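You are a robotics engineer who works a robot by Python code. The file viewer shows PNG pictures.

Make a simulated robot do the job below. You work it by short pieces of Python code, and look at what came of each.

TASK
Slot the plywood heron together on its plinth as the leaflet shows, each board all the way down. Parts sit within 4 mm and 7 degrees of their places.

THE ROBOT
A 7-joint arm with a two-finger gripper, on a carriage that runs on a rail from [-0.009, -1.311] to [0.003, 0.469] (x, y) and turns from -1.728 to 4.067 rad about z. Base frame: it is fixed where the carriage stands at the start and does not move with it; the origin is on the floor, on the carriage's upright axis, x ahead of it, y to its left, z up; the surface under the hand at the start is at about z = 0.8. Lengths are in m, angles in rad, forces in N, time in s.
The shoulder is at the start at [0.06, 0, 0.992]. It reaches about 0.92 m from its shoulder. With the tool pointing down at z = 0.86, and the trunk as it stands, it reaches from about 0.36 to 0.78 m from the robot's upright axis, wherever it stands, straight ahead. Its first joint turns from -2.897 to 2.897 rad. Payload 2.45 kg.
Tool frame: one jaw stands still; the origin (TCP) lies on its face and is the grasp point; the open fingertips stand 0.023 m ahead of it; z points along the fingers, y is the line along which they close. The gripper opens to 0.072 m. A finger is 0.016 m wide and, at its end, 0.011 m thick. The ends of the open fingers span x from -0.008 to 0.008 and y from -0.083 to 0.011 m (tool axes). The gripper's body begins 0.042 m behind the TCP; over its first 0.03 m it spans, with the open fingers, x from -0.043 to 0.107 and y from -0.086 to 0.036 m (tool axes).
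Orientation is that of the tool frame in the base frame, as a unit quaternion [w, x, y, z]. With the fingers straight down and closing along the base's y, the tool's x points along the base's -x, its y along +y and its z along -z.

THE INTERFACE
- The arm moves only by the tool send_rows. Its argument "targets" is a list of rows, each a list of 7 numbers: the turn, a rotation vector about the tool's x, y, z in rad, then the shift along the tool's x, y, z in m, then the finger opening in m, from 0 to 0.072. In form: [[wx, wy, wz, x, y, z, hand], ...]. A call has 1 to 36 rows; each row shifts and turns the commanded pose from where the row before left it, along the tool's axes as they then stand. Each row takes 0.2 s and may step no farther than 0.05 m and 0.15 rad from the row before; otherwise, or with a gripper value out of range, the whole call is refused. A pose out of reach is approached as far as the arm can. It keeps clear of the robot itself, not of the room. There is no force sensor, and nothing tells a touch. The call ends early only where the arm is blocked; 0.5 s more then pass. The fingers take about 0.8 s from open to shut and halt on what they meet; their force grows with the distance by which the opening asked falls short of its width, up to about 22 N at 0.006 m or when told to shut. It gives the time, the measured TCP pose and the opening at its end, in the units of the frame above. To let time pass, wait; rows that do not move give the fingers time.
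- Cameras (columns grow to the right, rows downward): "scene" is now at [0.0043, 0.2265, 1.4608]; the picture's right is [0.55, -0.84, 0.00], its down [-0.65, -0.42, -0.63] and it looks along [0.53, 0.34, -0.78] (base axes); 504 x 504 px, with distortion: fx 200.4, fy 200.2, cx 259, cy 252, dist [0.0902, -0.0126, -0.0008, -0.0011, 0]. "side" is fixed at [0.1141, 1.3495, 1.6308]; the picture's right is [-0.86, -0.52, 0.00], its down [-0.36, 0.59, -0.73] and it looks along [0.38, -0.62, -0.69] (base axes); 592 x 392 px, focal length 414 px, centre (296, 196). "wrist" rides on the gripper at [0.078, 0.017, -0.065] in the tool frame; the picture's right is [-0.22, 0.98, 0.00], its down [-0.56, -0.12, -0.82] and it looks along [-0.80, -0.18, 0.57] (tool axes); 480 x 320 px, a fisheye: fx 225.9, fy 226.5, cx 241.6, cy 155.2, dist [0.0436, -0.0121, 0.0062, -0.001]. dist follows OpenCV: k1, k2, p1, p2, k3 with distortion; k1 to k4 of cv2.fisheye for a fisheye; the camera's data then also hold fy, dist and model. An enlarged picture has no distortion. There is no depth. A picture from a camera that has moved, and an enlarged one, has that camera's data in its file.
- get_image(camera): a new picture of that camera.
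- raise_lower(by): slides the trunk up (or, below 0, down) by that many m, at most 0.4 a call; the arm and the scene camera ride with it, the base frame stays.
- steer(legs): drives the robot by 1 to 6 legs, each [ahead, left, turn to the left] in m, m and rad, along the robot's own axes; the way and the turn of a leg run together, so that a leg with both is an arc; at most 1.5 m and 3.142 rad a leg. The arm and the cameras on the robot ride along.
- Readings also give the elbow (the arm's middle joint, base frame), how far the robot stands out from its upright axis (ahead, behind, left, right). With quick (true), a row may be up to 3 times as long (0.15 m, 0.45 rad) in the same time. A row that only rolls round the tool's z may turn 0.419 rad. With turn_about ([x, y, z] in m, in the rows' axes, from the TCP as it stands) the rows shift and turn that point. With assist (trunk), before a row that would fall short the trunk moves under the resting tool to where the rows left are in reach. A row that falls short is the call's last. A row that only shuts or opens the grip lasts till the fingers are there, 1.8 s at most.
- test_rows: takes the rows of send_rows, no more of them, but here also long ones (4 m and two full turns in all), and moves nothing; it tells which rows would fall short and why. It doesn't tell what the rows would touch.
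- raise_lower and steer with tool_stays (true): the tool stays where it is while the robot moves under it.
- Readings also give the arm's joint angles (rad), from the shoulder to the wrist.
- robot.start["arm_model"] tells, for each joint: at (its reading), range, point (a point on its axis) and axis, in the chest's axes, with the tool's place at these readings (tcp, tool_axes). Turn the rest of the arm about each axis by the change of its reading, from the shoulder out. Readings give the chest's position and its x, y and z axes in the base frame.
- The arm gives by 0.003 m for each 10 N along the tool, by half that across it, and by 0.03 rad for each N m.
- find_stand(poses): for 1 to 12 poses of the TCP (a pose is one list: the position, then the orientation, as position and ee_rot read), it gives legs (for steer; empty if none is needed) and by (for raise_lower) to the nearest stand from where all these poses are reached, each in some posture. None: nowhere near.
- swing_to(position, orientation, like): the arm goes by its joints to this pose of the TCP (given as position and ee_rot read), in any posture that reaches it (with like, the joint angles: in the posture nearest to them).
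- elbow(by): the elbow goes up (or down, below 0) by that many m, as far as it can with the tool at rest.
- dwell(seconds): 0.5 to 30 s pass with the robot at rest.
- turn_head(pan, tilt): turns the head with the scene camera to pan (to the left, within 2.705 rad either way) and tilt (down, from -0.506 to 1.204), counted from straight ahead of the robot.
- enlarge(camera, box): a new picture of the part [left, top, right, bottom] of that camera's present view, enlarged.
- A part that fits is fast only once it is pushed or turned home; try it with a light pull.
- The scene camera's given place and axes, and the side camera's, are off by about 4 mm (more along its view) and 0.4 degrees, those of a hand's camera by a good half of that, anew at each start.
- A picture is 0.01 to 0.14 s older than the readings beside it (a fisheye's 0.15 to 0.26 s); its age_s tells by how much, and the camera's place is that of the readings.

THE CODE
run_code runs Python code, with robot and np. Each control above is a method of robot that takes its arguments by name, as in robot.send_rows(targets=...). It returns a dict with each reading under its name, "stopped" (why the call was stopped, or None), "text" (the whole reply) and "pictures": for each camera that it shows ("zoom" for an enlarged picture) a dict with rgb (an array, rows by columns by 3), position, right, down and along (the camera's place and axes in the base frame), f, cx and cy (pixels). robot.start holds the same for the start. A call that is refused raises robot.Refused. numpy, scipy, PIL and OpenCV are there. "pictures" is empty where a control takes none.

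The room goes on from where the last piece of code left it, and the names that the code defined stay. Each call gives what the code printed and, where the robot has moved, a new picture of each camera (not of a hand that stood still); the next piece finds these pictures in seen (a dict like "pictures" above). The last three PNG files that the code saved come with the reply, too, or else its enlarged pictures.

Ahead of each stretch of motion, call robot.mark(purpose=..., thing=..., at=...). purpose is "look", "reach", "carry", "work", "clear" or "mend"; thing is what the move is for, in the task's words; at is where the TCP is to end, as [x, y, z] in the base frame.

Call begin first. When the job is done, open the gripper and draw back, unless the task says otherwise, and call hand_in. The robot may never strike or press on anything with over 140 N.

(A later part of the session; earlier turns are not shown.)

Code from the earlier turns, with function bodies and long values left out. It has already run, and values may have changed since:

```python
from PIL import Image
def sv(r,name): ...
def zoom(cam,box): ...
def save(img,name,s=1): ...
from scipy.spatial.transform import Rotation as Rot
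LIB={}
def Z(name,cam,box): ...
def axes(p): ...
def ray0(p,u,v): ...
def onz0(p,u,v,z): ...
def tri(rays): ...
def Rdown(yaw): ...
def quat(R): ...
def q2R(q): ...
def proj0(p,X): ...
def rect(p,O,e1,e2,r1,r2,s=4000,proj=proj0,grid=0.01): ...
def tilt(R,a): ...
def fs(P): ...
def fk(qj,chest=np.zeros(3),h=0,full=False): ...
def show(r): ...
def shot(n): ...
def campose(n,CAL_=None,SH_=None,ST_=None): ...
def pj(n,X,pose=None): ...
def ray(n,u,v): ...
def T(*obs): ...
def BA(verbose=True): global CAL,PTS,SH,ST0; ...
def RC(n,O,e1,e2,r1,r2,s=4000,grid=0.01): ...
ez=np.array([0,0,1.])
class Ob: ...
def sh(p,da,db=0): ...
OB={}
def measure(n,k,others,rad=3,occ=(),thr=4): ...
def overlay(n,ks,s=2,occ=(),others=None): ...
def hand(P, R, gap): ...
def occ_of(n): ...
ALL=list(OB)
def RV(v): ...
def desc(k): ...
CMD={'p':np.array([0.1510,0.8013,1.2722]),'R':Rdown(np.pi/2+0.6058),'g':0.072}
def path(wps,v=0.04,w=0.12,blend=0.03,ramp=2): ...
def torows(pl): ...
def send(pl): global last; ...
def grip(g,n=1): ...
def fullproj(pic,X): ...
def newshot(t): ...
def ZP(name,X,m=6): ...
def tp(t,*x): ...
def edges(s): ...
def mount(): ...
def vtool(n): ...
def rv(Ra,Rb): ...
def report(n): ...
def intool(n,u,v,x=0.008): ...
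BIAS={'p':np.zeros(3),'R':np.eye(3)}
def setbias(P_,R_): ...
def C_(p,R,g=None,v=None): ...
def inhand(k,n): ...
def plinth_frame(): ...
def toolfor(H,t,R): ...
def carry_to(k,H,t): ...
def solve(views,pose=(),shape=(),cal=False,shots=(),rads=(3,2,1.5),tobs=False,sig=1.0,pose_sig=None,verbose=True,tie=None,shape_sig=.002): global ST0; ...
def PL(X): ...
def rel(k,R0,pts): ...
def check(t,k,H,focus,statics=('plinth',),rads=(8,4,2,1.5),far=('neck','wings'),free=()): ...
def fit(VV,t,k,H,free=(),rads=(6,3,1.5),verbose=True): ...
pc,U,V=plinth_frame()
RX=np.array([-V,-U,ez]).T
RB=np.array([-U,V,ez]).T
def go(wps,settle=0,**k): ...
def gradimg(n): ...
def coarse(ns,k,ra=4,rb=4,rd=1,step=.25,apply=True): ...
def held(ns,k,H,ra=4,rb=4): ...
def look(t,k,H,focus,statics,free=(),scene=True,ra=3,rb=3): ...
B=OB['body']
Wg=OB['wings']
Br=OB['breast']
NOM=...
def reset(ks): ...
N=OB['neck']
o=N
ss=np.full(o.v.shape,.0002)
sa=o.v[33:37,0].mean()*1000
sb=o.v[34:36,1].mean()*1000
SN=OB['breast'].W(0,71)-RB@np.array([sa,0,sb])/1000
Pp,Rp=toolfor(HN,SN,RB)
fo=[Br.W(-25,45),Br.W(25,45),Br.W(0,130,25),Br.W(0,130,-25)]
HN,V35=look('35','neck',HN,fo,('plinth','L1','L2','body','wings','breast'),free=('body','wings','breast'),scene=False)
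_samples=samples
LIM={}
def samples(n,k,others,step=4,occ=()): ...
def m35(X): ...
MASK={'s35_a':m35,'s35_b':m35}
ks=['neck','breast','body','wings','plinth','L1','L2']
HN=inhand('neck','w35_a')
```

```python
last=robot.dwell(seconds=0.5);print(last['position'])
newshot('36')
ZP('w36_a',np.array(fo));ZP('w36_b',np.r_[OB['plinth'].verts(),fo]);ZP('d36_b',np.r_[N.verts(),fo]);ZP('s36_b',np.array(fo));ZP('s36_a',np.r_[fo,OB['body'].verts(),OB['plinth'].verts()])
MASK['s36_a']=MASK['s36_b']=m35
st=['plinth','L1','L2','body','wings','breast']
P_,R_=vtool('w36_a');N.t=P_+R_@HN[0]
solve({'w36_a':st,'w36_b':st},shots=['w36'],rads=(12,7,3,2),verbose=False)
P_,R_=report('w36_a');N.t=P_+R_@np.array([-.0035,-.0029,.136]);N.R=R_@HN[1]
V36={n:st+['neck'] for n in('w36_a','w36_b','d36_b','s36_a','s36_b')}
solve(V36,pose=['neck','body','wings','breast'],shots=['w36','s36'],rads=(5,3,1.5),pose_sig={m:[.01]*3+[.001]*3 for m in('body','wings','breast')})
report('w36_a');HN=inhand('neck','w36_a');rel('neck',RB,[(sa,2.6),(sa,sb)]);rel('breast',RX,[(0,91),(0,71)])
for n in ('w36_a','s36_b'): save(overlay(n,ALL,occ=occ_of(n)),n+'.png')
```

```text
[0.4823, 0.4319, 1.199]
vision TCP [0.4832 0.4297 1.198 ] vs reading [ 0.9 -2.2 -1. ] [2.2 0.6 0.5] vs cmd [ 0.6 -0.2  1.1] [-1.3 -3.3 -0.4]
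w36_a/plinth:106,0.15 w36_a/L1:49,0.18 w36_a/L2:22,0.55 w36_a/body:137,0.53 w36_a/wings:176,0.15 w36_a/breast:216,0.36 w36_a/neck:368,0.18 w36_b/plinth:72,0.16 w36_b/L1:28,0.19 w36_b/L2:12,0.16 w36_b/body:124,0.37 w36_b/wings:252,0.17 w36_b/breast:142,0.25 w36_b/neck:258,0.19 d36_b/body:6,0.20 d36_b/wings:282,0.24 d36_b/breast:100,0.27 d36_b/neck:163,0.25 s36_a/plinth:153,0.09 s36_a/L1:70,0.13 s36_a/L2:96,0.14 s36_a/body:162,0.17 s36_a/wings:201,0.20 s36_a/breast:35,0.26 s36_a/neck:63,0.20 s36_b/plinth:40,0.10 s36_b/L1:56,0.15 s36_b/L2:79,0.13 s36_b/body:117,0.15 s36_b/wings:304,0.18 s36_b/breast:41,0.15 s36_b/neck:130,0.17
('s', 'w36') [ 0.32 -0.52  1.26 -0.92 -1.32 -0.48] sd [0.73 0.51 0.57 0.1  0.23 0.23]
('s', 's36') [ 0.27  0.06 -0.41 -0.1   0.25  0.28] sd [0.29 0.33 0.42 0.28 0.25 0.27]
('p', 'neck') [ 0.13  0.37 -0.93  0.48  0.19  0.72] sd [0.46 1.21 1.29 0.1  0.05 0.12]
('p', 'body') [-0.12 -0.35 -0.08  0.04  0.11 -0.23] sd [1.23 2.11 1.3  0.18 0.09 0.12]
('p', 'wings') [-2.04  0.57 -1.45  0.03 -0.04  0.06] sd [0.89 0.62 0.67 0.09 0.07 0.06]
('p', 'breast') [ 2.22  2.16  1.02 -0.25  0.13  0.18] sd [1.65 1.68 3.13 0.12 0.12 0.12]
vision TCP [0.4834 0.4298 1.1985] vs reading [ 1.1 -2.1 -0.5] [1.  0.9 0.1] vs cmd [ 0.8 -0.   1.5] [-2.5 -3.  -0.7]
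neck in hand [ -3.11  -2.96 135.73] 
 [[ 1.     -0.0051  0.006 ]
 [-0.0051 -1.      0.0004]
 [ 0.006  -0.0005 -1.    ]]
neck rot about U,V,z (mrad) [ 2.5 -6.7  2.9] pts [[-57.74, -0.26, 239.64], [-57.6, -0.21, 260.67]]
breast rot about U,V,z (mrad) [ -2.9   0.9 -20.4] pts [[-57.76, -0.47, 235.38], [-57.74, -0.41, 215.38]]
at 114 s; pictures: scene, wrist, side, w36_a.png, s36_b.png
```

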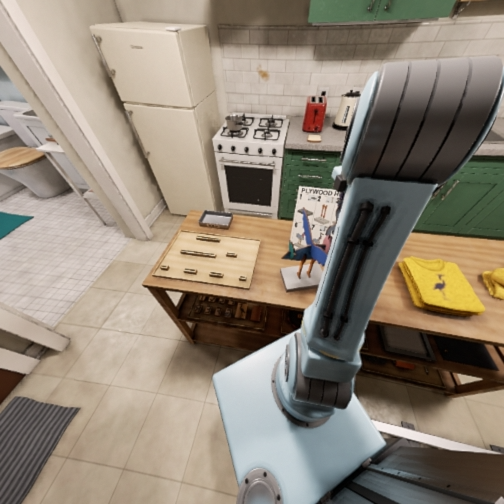

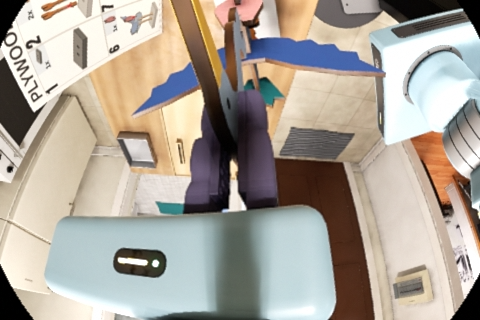

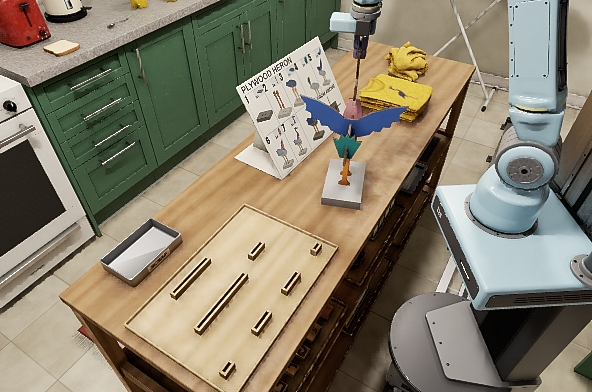

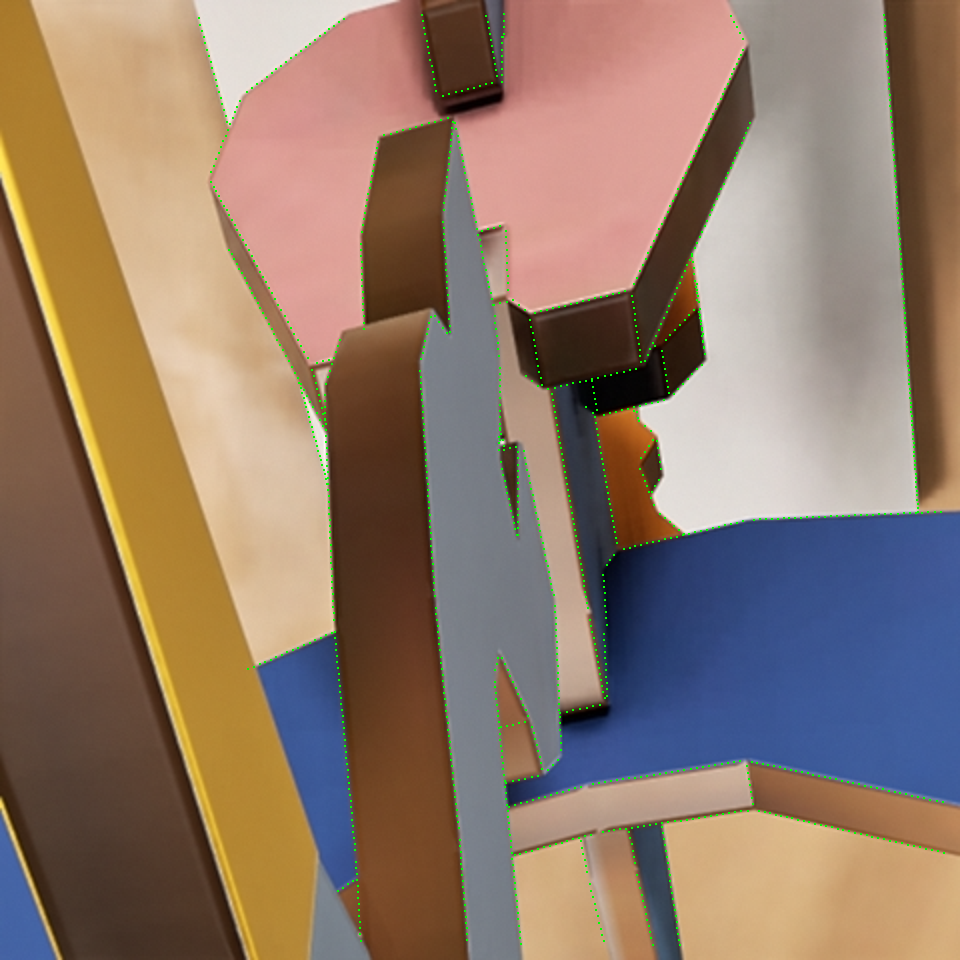

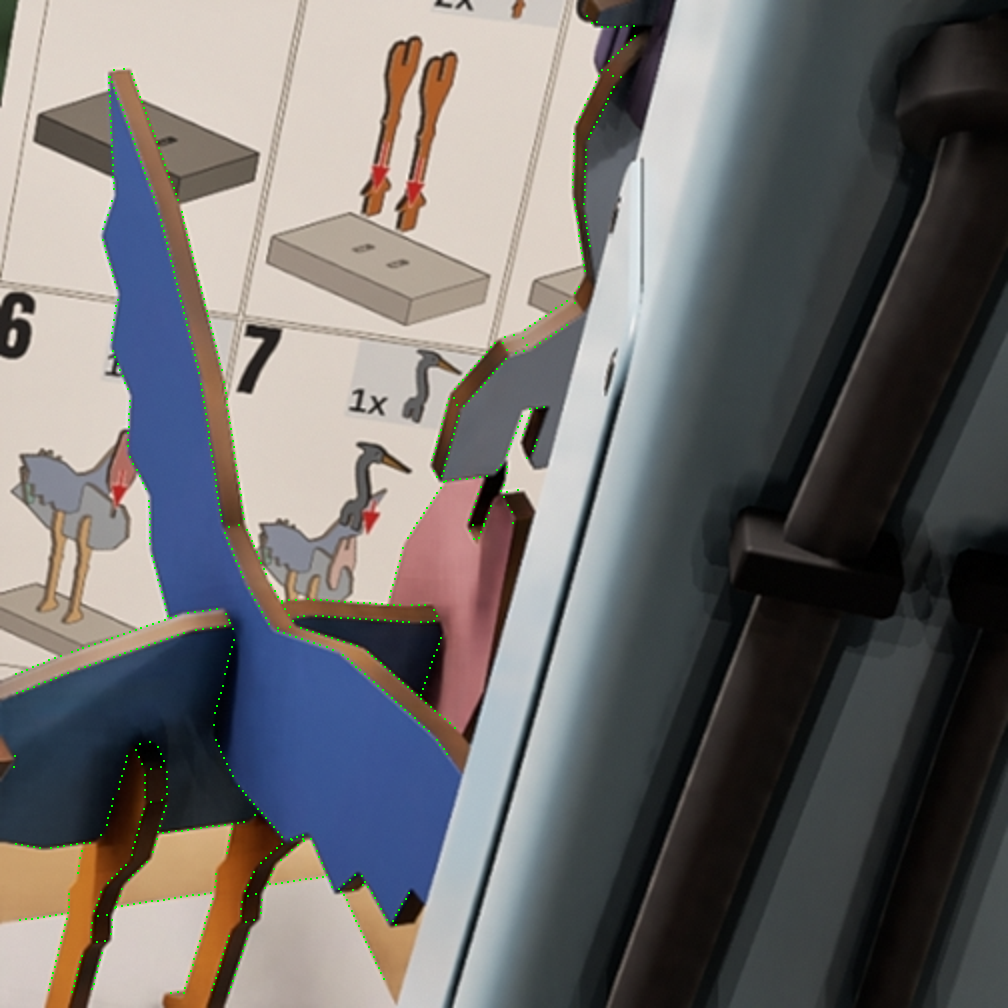

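```python
P_,R_=vtool('w36_a');setbias(P_,R_)
RN=RV(-0.002*V-0.003*ez)@RB
SN=OB['breast'].W(0,71)-RN@np.array([sa,0,sb])/1000-.0002*U
Pp,Rp=toolfor(HN,SN,RN)
robot.mark(purpose='work',thing='neck',at=[float(x) for x in Pp])
r=go([C_(Pp+[0,0,.041],Rp,None,0.004),C_(Pp+[0,0,.016],Rp,None,0.0065),C_(Pp,Rp,None,.006),C_(Pp+[0,0,-.0025]-.0002*V,Rp,None,.003)],ramp=0,blend=0,settle=2)
newshot('37');fo=[Br.W(-25,45),Br.W(25,45),Br.W(0,100,25),Br.W(0,100,-25)]
ZP('w37_a',np.array(fo));ZP('w37_b',np.r_[OB['plinth'].verts(),fo]);carry_to('neck',HN,'37');ZP('d37_b',np.r_[N.verts(),fo]);ZP('d37_a',np.r_[OB['plinth'].verts(),OB['tail'].verts()]);ZP('s37_a',np.r_[fo,OB['body'].verts(),OB['plinth'].verts()])
P_,R_=vtool('w37_a');N.t=P_+R_@HN[0]
solve({'w37_a':st,'w37_b':st},shots=['w37'],rads=(12,7,3,2),verbose=False)
P_,R_=report('w37_a');N.t=P_+R_@HN[0];N.R=R_@HN[1]
V37={n:st+['neck','tail'] for n in('w37_a','w37_b','d37_b','d37_a')}
fr=['body','wings','breast','tail','L1','L2']
solve(V37,pose=['neck']+fr,shots=['w37'],rads=(5,3,1.5),pose_sig={m:[.01]*3+[.001]*3 for m in fr+['neck']})
report('w37_a');inhand('neck','w37_a');rel('neck',RB,[(sa,2.6),(sa,sb)]);rel('breast',RX,[(0,71),(0,23.3)]);rel('body',RB,[(58.3,55),(-22,21.5),(22,21.5)])
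for n in ('w37_a','d37_b','s37_a'): save(overlay(n,ALL,occ=occ_of(n)),n+'.png')
```

```text
11 rows
stopped None t 115.8 pos [0.4847, 0.4291, 1.1525] err mm [2.5 0.3 3.4] rot mrad [-0.3 -1.7  3.4] gap 0.0062 q [0.586, 0.269, -0.22, 1.869, -0.262, 1.182, -2.454] chest z 1.0926
vision TCP [0.4826 0.4292 1.1529] vs reading [-2.1  0.1  0.4] [-3.4 -7.4 -1.8] vs cmd [0.5 0.4 3.8] [-3.8 -9.1  1.6]
w37_a/plinth:12,0.20 w37_a/L1:26,0.26 w37_a/L2:25,0.09 w37_a/body:81,0.37 w37_a/wings:116,0.39 w37_a/breast:291,0.29 w37_a/neck:340,0.26 w37_b/plinth:90,0.14 w37_b/L1:30,0.21 w37_b/L2:13,0.09 w37_b/body:103,0.40 w37_b/wings:212,0.25 w37_b/breast:178,0.26 w37_b/neck:209,0.22 w37_b/tail:22,1.07 d37_b/body:5,0.13 d37_b/wings:288,0.64 d37_b/breast:106,0.21 d37_b/neck:170,0.26 d37_a/plinth:172,0.09 d37_a/L1:43,0.22 d37_a/L2:76,0.32 d37_a/body:64,0.32 d37_a/wings:37,0.62 d37_a/tail:92,0.87
('s', 'w37') [ 2.15 -0.86 -0.7  -0.5  -0.64  0.65] sd [0.9  0.6  0.68 0.13 0.37 0.28]
('p', 'neck') [-3.82  6.34  2.54  0.61  1.11 -1.24] sd [0.63 2.93 1.37 0.27 0.06 0.22]
('p', 'body') [-4.29  7.    2.84  0.4   0.35 -0.2 ] sd [1.56 6.24 0.98 0.7  0.11 0.39]
('p', 'wings') [26.94 -2.76 -0.67  0.64  0.35  0.34] sd [1.47 0.79 1.25 0.1  0.19 0.14]
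('p', 'breast') [-7.47 -8.5   6.95 -0.62  0.35 -0.98] sd [1.48 1.21 2.32 0.09 0.21 0.18]
('p', 'tail') [ 2.48 -3.06  1.35 -1.03  2.41  0.61] sd [7.73 4.23 8.79 0.23 0.53 0.3 ]
('p', 'L1') [-3.4  -2.89 -0.12 -0.06 -0.44 -0.04] sd [3.28 1.29 9.04 0.16 0.31 0.35]
('p', 'L2') [ 6.16 -1.27  1.    0.05 -0.52  0.65] sd [6.13 2.34 8.96 0.16 0.47 0.36]
vision TCP [0.4846 0.4287 1.1518] vs reading [-0.1 -0.4 -0.7] [-1.8 -2.5  1.4] vs cmd [ 2.4 -0.1  2.7] [-2.2 -4.2  4.7]
neck in hand [ -3.17  -2.98 135.83] 
 [[ 0.9999 -0.0045  0.0092]
 [-0.0045 -1.      0.0007]
 [ 0.0092 -0.0007 -1.    ]]
neck rot about U,V,z (mrad) [-1.5  1.1  1.8] pts [[-58.49, 1.04, 192.88], [-58.51, 1.01, 213.91]]
breast rot about U,V,z (mrad) [  5.5   8.5 -13.4] pts [[-58.64, 0.79, 214.39], [-58.24, 0.53, 166.69]]
body rot about U,V,z (mrad) [ 7.6  5.2 -6.2] pts [[-58.67, 0.22, 166.4], [21.81, 0.47, 133.32], [-22.19, 0.19, 133.09]]
at 116 s; pictures: scene, wrist, side, w37_a.png, d37_b.png, s37_a.png
```

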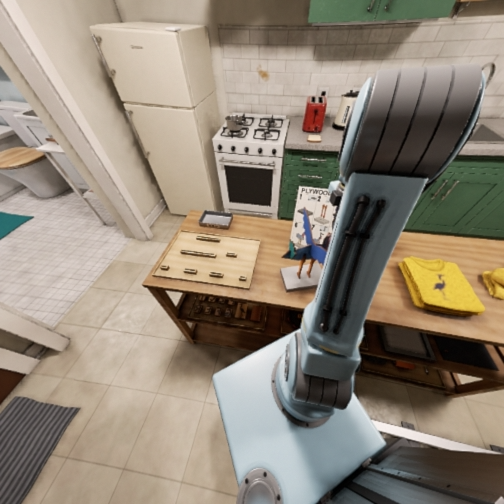

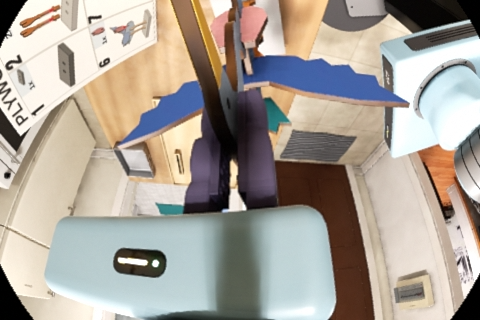

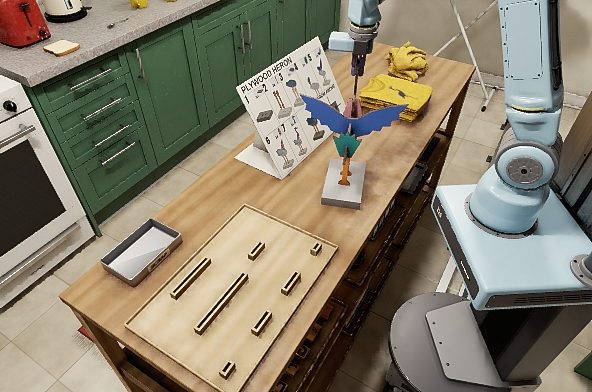

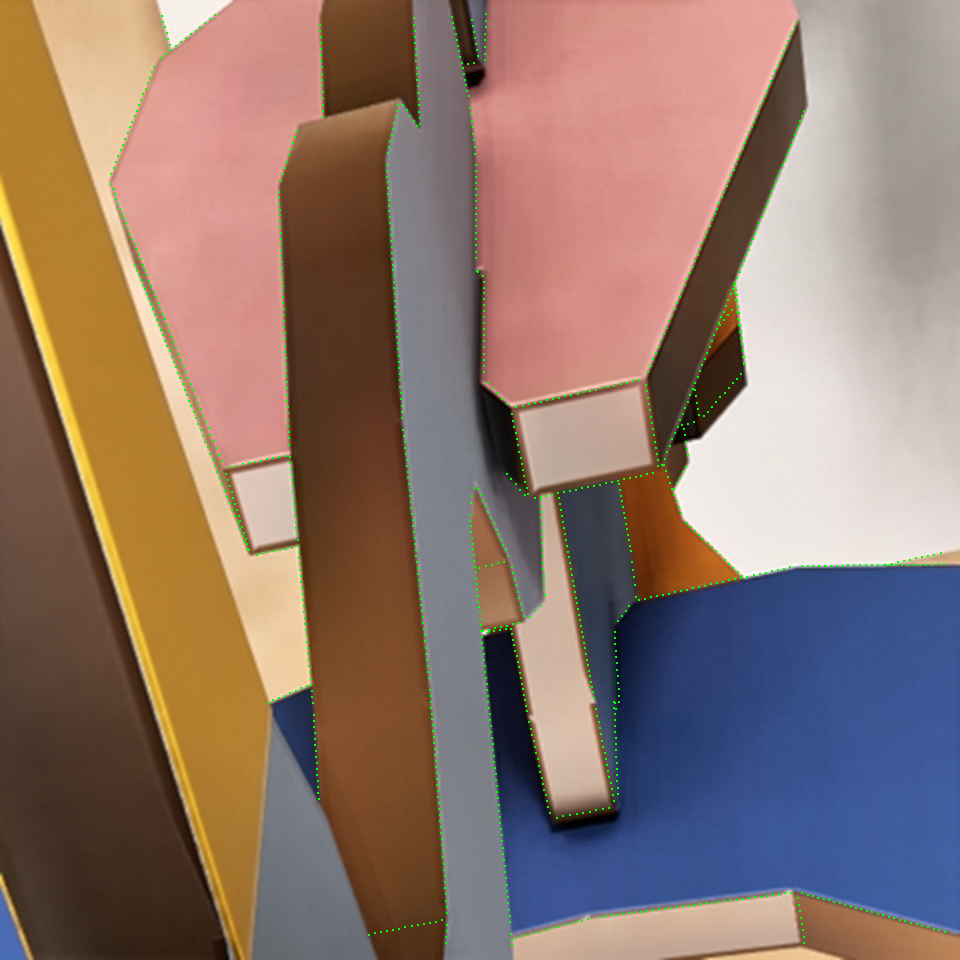

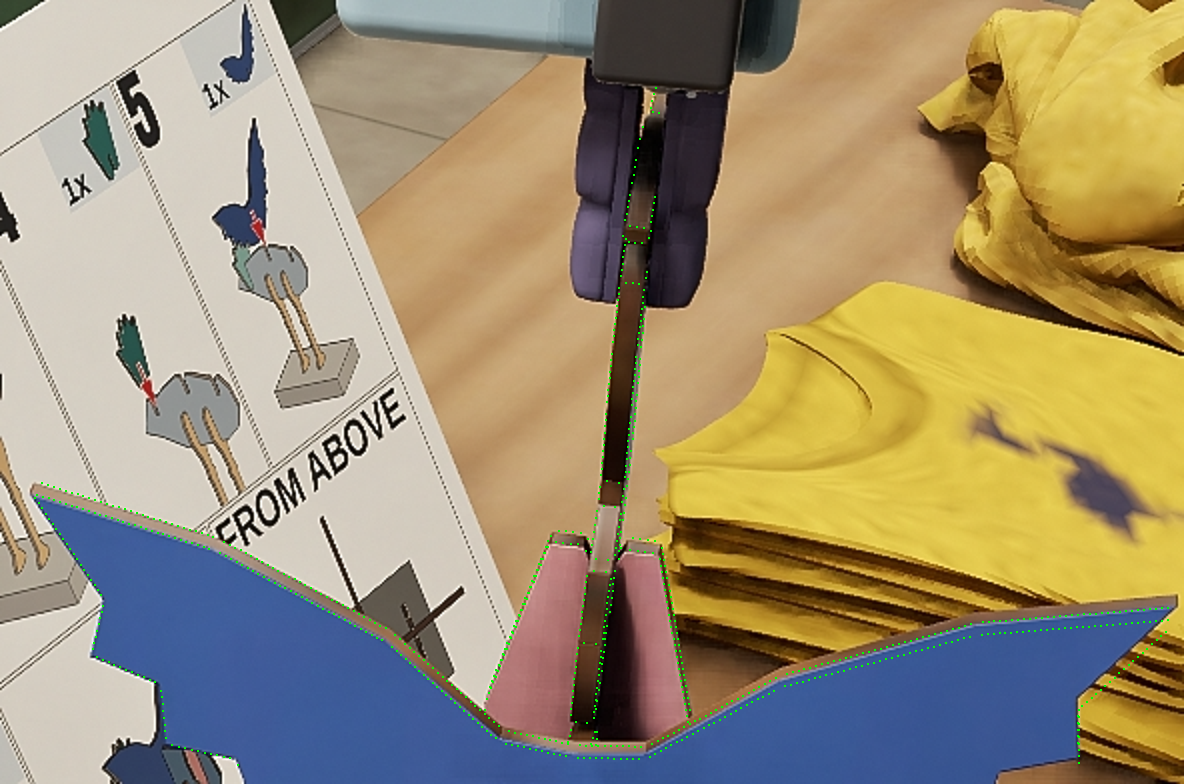

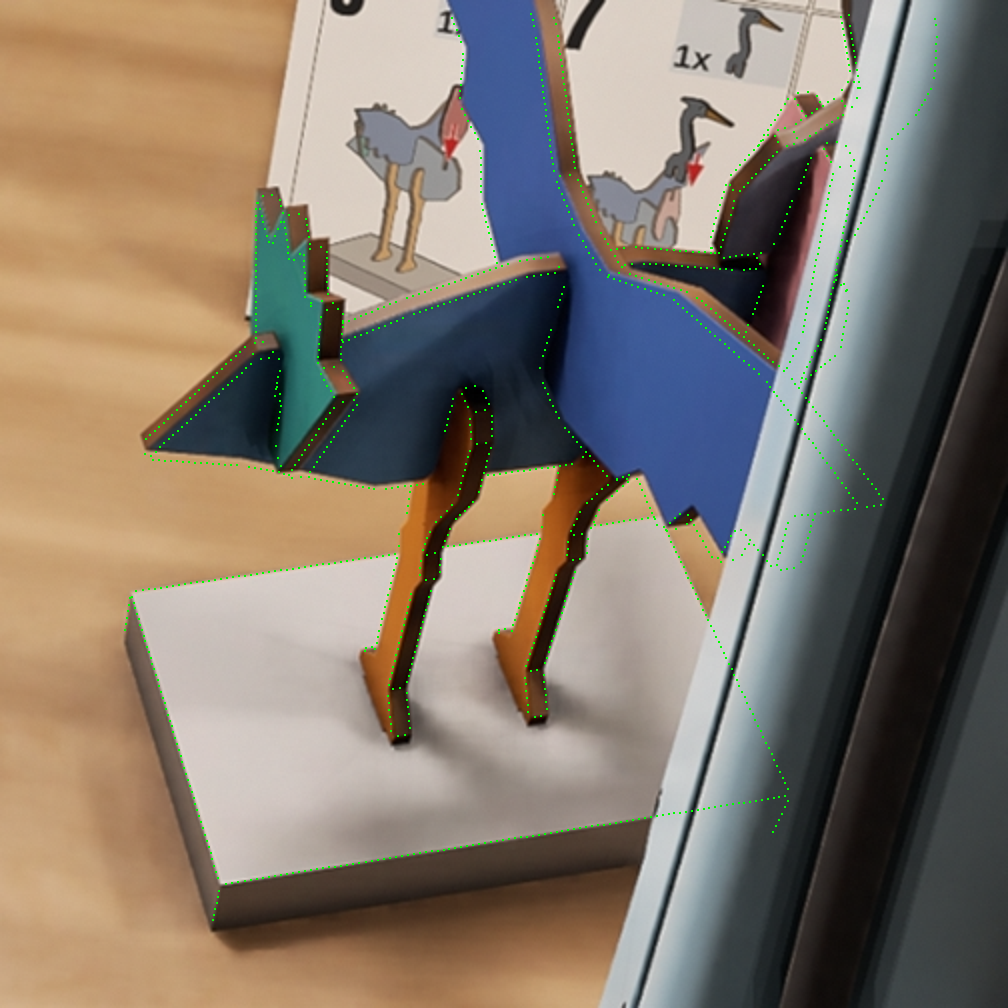

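```python
robot.mark(purpose='clear',thing='neck',at=[0.43,0.28,1.23])
p0=CMD['p']+[0,0,.0035]+.0005*U
r=send([(p0,CMD['R'],0.0)]);r=grip(0.02)
r=go([(p0-0.003*V+[0,0,.01],None,0.02,0.01),(p0-0.003*V+[0,0,.07],None,0.024,0.03),([0.43,0.28,1.23],Rdown(np.radians(175)),0.072)],v=0.04,blend=0.02,settle=2)
newshot('38');reset(NOM);N.R=RB.copy();N.t=Br.W(0,71)-RB@np.array([sa,0,sb])/1000
al=np.concatenate([OB[k].verts() for k in OB]);up=np.concatenate([OB[k].verts() for k in('body','neck','tail','breast')])
ZP('s38_a',al);ZP('s38_b',up);ZP('s38_c',np.r_[OB['plinth'].verts(),OB['L1'].verts()]);ZP('d38_a',al);ZP('d38_b',np.r_[up]);ZP('d38_c',np.r_[OB['plinth'].verts(),OB['tail'].verts()]);ZP('w38_a',al);ZP('w38_b',np.r_[Br.verts(),N.verts()])
LIM.clear()
for n in ('w38_a','d38_a','s38_a'): save(LIB[n],n+'.png',2)
```

```text
stopped None t 116.5 pos [0.4839, 0.4306, 1.154] err mm [1.9 1.3 1.4] rot mrad [ 1.3 -2.9  3.4] gap 0.0062 q [0.585, 0.265, -0.22, 1.866, -0.265, 1.19, -2.456] chest z 1.0924
stopped None t 117.0 pos [0.4839, 0.4306, 1.154] err mm [1.9 1.3 1.4] rot mrad [-0.3 -1.7  3.4] gap 0.0199 q [0.585, 0.267, -0.22, 1.866, -0.265, 1.19, -2.456] chest z 1.0925
11 rows
stopped None t 119.3 pos [0.4307, 0.2825, 1.2314] err mm [0.7 2.5 1.4] rot mrad [-1.6 -4.2  3.8] gap 0.0722 q [0.805, 0.208, -0.391, 1.705, -0.34, 1.47, -2.52] chest z 1.0925
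at 119 s; pictures: scene, wrist, side, w38_a.png, d38_a.png, s38_a.png
```

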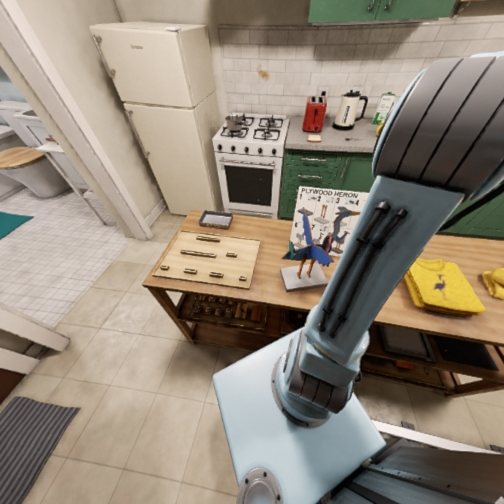

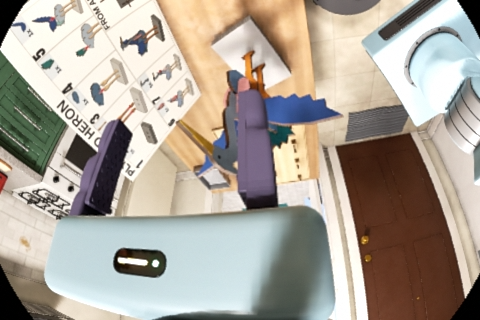

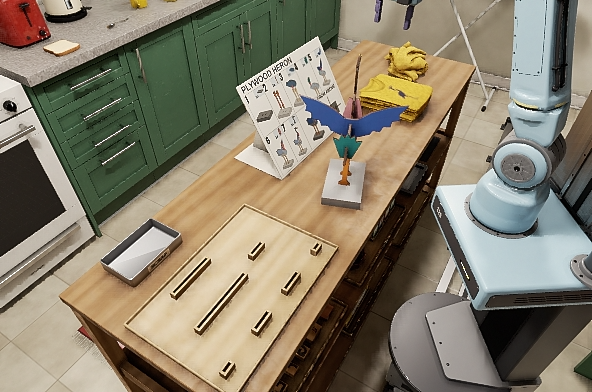

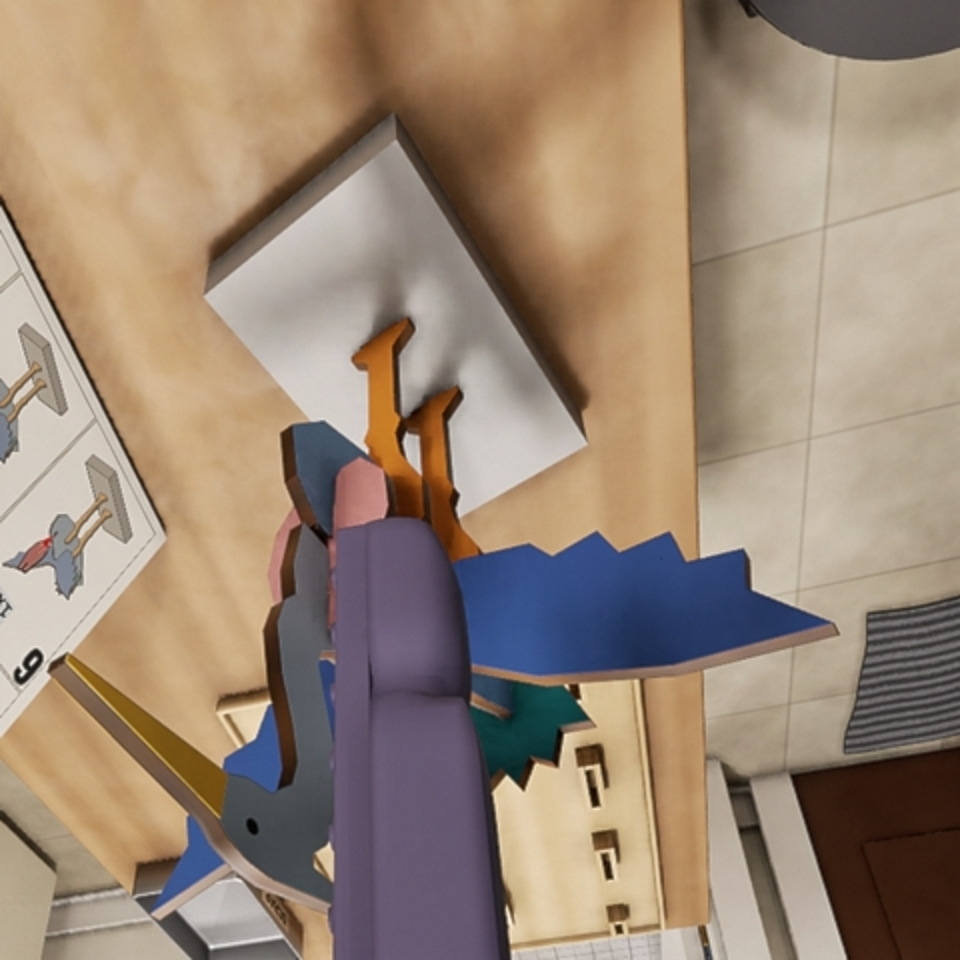

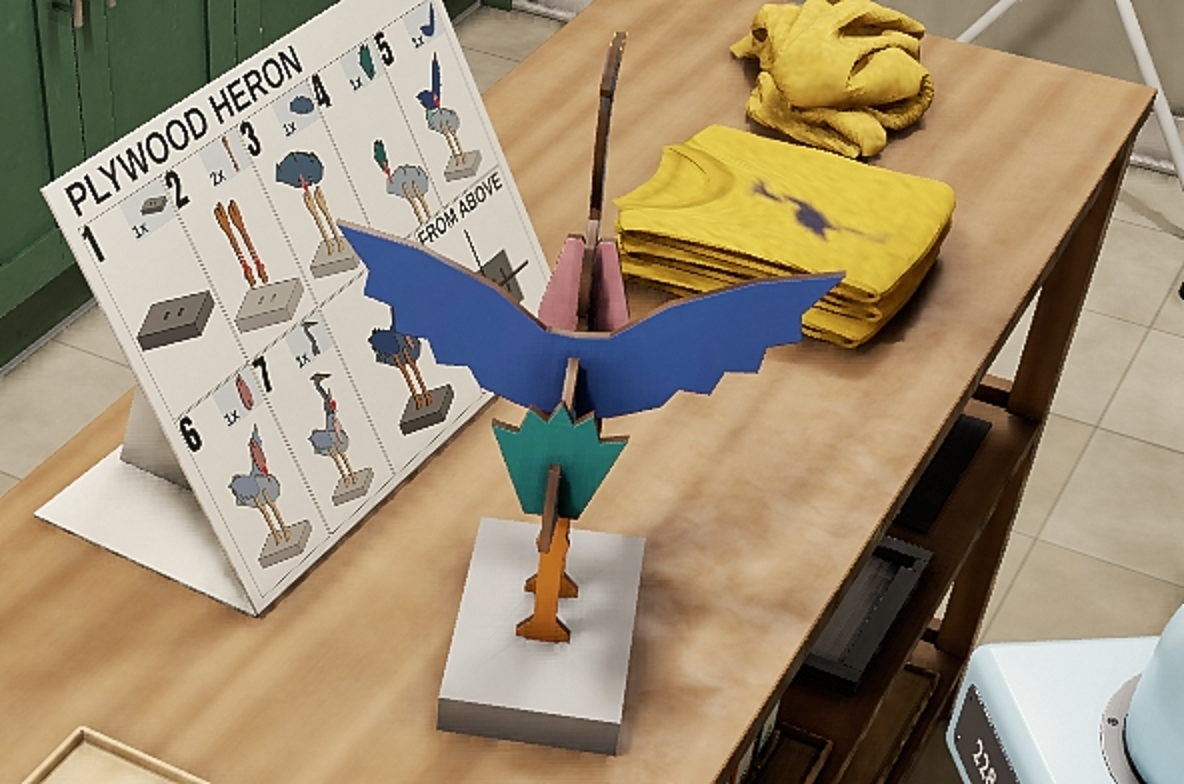

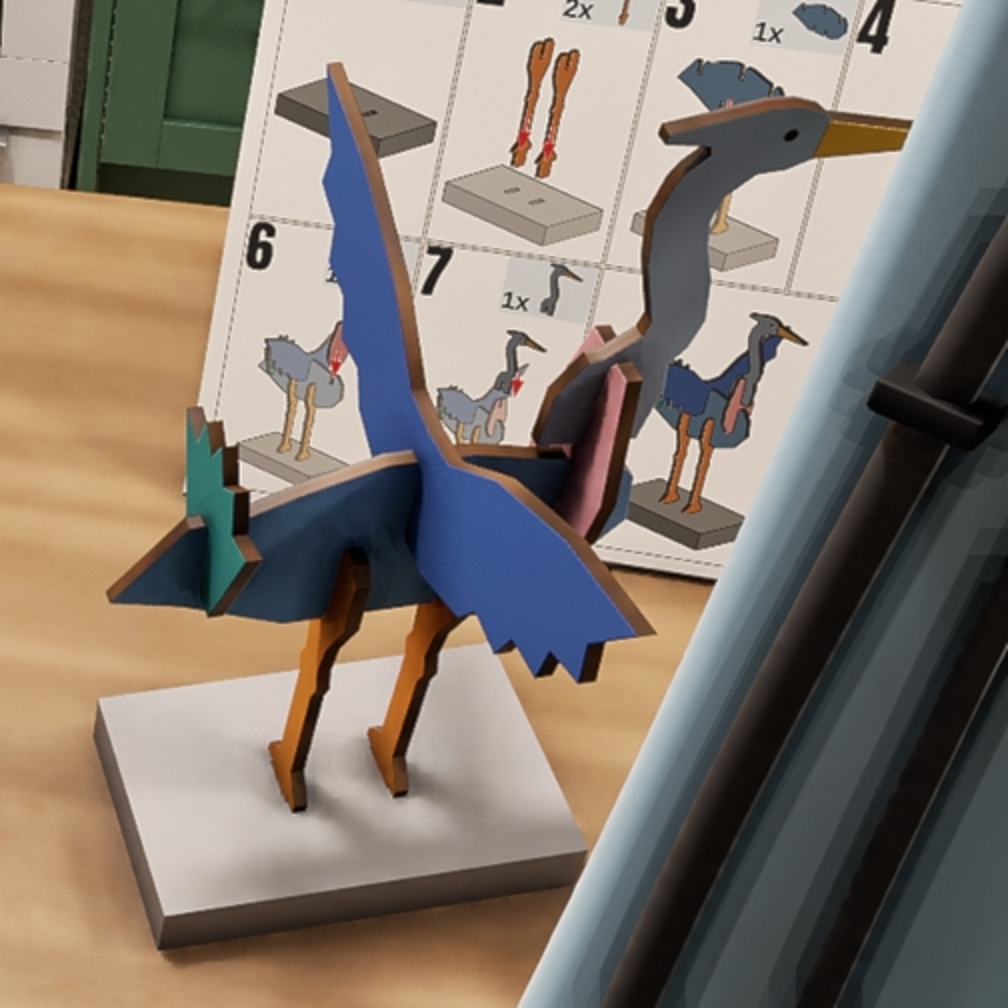

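```python
def m38(X):
    uv=pj('s38_a',X)*2;return uv[:,0]<(965-0.445*uv[:,1])-10
for c in 'abc': MASK['s38_'+c]=m38
IDEAL={k:(OB[k].R.copy(),OB[k].t.copy()) for k in OB}
VF={n:list(OB) for n in('s38_a','s38_b','s38_c','d38_a','d38_b','d38_c','w38_a','w38_b')}
solve({n:['plinth','L1','L2'] for n in('s38_a','s38_c','w38_a')},shots=['s38','w38'],rads=(6,3,1.5),verbose=False)
fr=[k for k in OB if k!='plinth']
solve(VF,pose=fr,shots=['s38','w38'],rads=(4,2.5,1.5),verbose=False,pose_sig={k:[.03]*3+[.003]*3 for k in fr})
solve({n:['plinth'] for n in('s38_c','d38_c','w38_a')},pose=['plinth'],rads=(2,1.5),verbose=False)
for k in OB:
    R0,t0_=IDEAL[k];o=OB[k];dv=np.linalg.norm(o.verts()-o.verts(R=R0,t=t0_),axis=1)*1000
    print('%-7s centre off (U,V,z) %s mm, worst corner %.1f mm, turn %.2f deg'%(k,np.round(np.array([U,V,ez])@(o.verts().mean(0)-o.verts(R=R0,t=t0_).mean(0))*1000,1),dv.max(),np.degrees(Rot.from_matrix(o.R@R0.T).magnitude())))
gap=lambda a,b:round((a-b)[2]*1000,1)
print('slot gaps mm: legs',[round(PL(OB[k].t)[2],1) for k in('L1','L2')],'body',gap(B.W(22,21.5),OB['L1'].W(0,132.6)),gap(B.W(-22,21.5),OB['L2'].W(0,132.6)),'tail',gap(OB['tail'].W(0,21.5),B.W(-75,46.2)),'wings',gap(Wg.W(0,22.6),B.W(0,63.2)),'breast',gap(Br.W(0,23.3),B.W(58.3,55)),'neck',gap(N.W(sa,sb),Br.W(0,71)))
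for n in ('s38_a','d38_b'): save(overlay(n,list(OB),occ=occ_of(n)),n+'.png')
```

```text
L1      centre off (U,V,z) [-0.1 -0.3  0. ] mm, worst corner 0.4 mm, turn 0.08 deg
L2      centre off (U,V,z) [-0.1 -0.2  0. ] mm, worst corner 0.2 mm, turn 0.21 deg
body    centre off (U,V,z) [-0.2  0.  -0.1] mm, worst corner 0.3 mm, turn 0.20 deg
neck    centre off (U,V,z) [-2.5  0.8 -0.6] mm, worst corner 4.3 mm, turn 1.32 deg
tail    centre off (U,V,z) [0.1 0.  0.5] mm, worst corner 0.6 mm, turn 0.24 deg
breast  centre off (U,V,z) [-0.7  0.3  0.3] mm, worst corner 2.5 mm, turn 1.94 deg
wings   centre off (U,V,z) [-0.4  0.1 -0.1] mm, worst corner 1.6 mm, turn 0.48 deg
plinth  centre off (U,V,z) [ 0.  0. -0.] mm, worst corner 0.1 mm, turn 0.03 deg
slot gaps mm: legs [np.float64(0.8), np.float64(0.8)] body -0.0 -0.1 tail 0.7 wings 0.0 breast 0.4 neck -0.6
at 119 s; pictures: s38_a.png, d38_b.png
```

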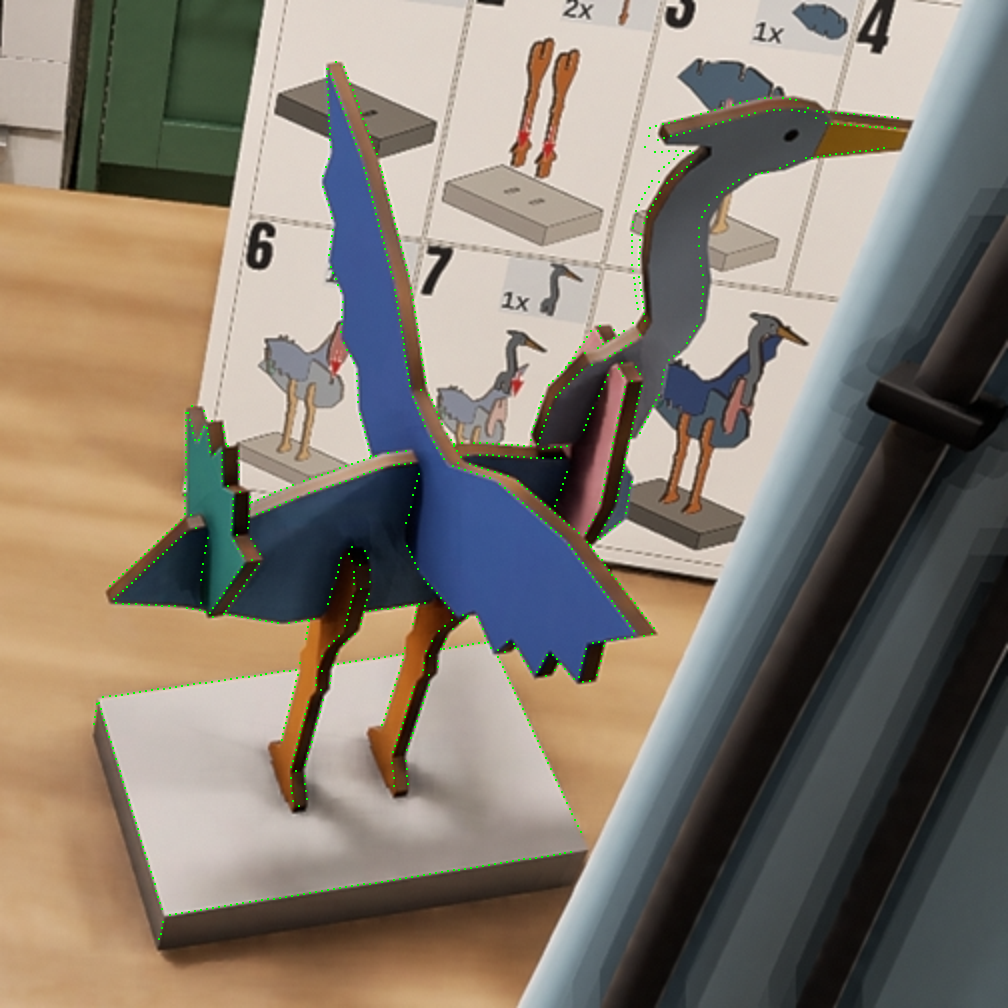

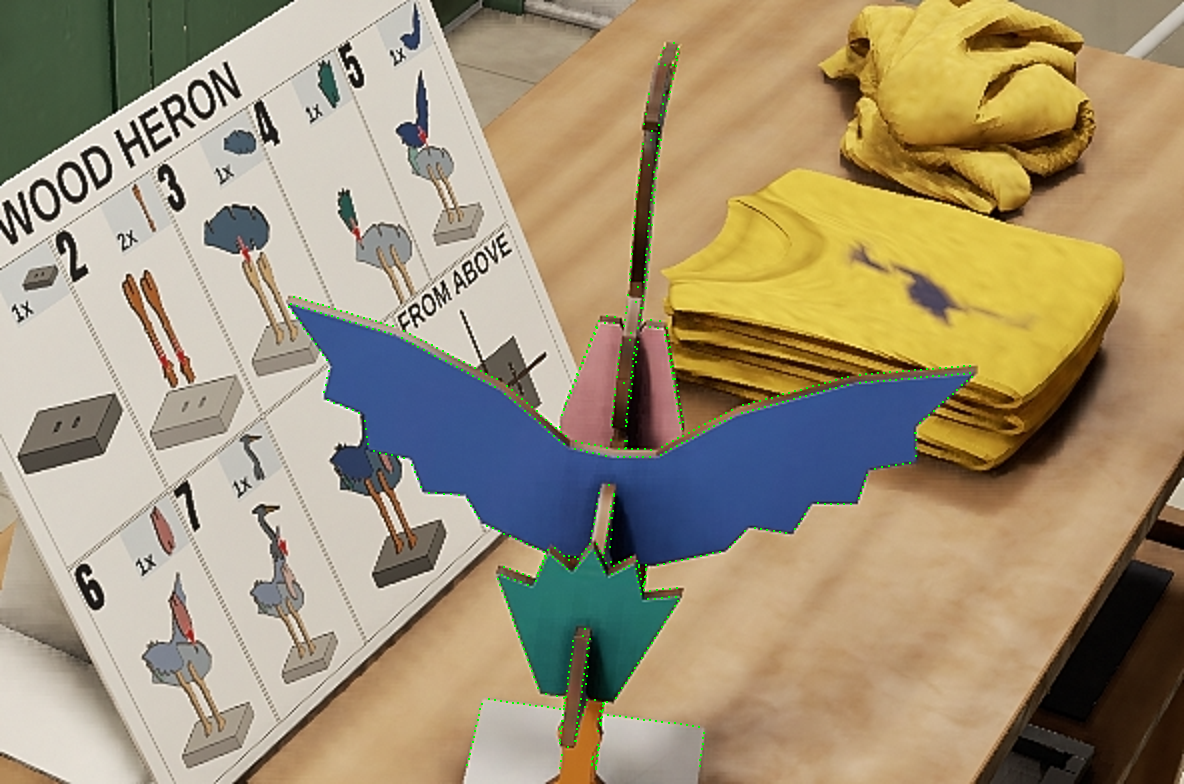

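```python
print(VF)
o=OB['neck'];print(np.round(o.v*1000,1)); print(sa,sb)
print(type(IDEAL['neck']), IDEAL['neck'])
print(o.R,o.t)
E=T(('s38_a',792,135),('w38_a',252,826));print(E)
Ri,ti=IDEAL['neck']
ims=[overlay(n,['neck','breast'],others=list(OB)) for n in ['s38_a','d38_a','w38_a']]
for i,im in enumerate(ims): Image.fromarray(im).save(f'/tmp/o{i}.png')
```

```text
{'s38_a': ['L1', 'L2', 'body', 'neck', 'tail', 'breast', 'wings', 'plinth'], 's38_b': ['L1', 'L2', 'body', 'neck', 'tail', 'breast', 'wings', 'plinth'], 's38_c': ['L1', 'L2', 'body', 'neck', 'tail', 'breast', 'wings', 'plinth'], 'd38_a': ['L1', 'L2', 'body', 'neck', 'tail', 'breast', 'wings', 'plinth'], 'd38_b': ['L1', 'L2', 'body', 'neck', 'tail', 'breast', 'wings', 'plinth'], 'd38_c': ['L1', 'L2', 'body', 'neck', 'tail', 'breast', 'wings', 'plinth'], 'w38_a': ['L1', 'L2', 'body', 'neck', 'tail', 'breast', 'wings', 'plinth'], 'w38_b': ['L1', 'L2', 'body', 'neck', 'tail', 'breast', 'wings', 'plinth']}
[[-20.5  26.4]
 [-12.5  42.5]
 [ -7.6  43.2]
 [  2.8  52.5]
 [  4.3  58.5]
 [ -6.5  84.5]
 [-11.6 103.3]
 [ -9.5 119.6]
 [ -1.7 130.1]
 [ -2.6 133.1]
 [-18.9 134.6]
 [-19.  138.6]
 [ -5.6 141.7]
 [  6.5 144.8]
 [ 14.2 146.5]
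 [ 22.5 146.4]
 [ 31.7 144. ]
 [ 36.  139.8]
 [ 86.4 130.4]
 [ 87.1 128. ]
 [ 34.8 125.8]
 [ 27.4 122.2]
 [ 17.6 120.8]
 [  9.8 112.2]
 [  8.3 103.3]
 [ 12.6  90.2]
 [ 18.9  77. ]
 [ 23.9  58.6]
 [ 22.   46.2]
 [ 17.5  39. ]
 [ 20.3  26.5]
 [ 18.6   2.5]
 [  4.8   2.4]
 [  2.8   7. ]
 [  2.9  23.7]
 [ -3.7  23.6]
 [ -3.9   7. ]
 [ -5.8   2.5]
 [-19.4   2.4]]
-0.47803331071513494 23.63394215565188
<class 'tuple'> (array([[ 0.3315,  0.9435,  0.    ],
       [-0.9435,  0.3315,  0.    ],
       [-0.    , -0.    ,  1.    ]]), array([0.4857, 0.4317, 1.0167]))
[[ 0.3265  0.9451  0.0116]
 [-0.9449  0.3267 -0.0192]
 [-0.0219 -0.0047  0.9997]] [0.4864 0.4312 1.0164]
(array([0.4951, 0.4007, 1.1512]), [np.float64(0.08), np.float64(0.08)])
at 119 s; pictures: o0.png, o1.png, o2.png
```

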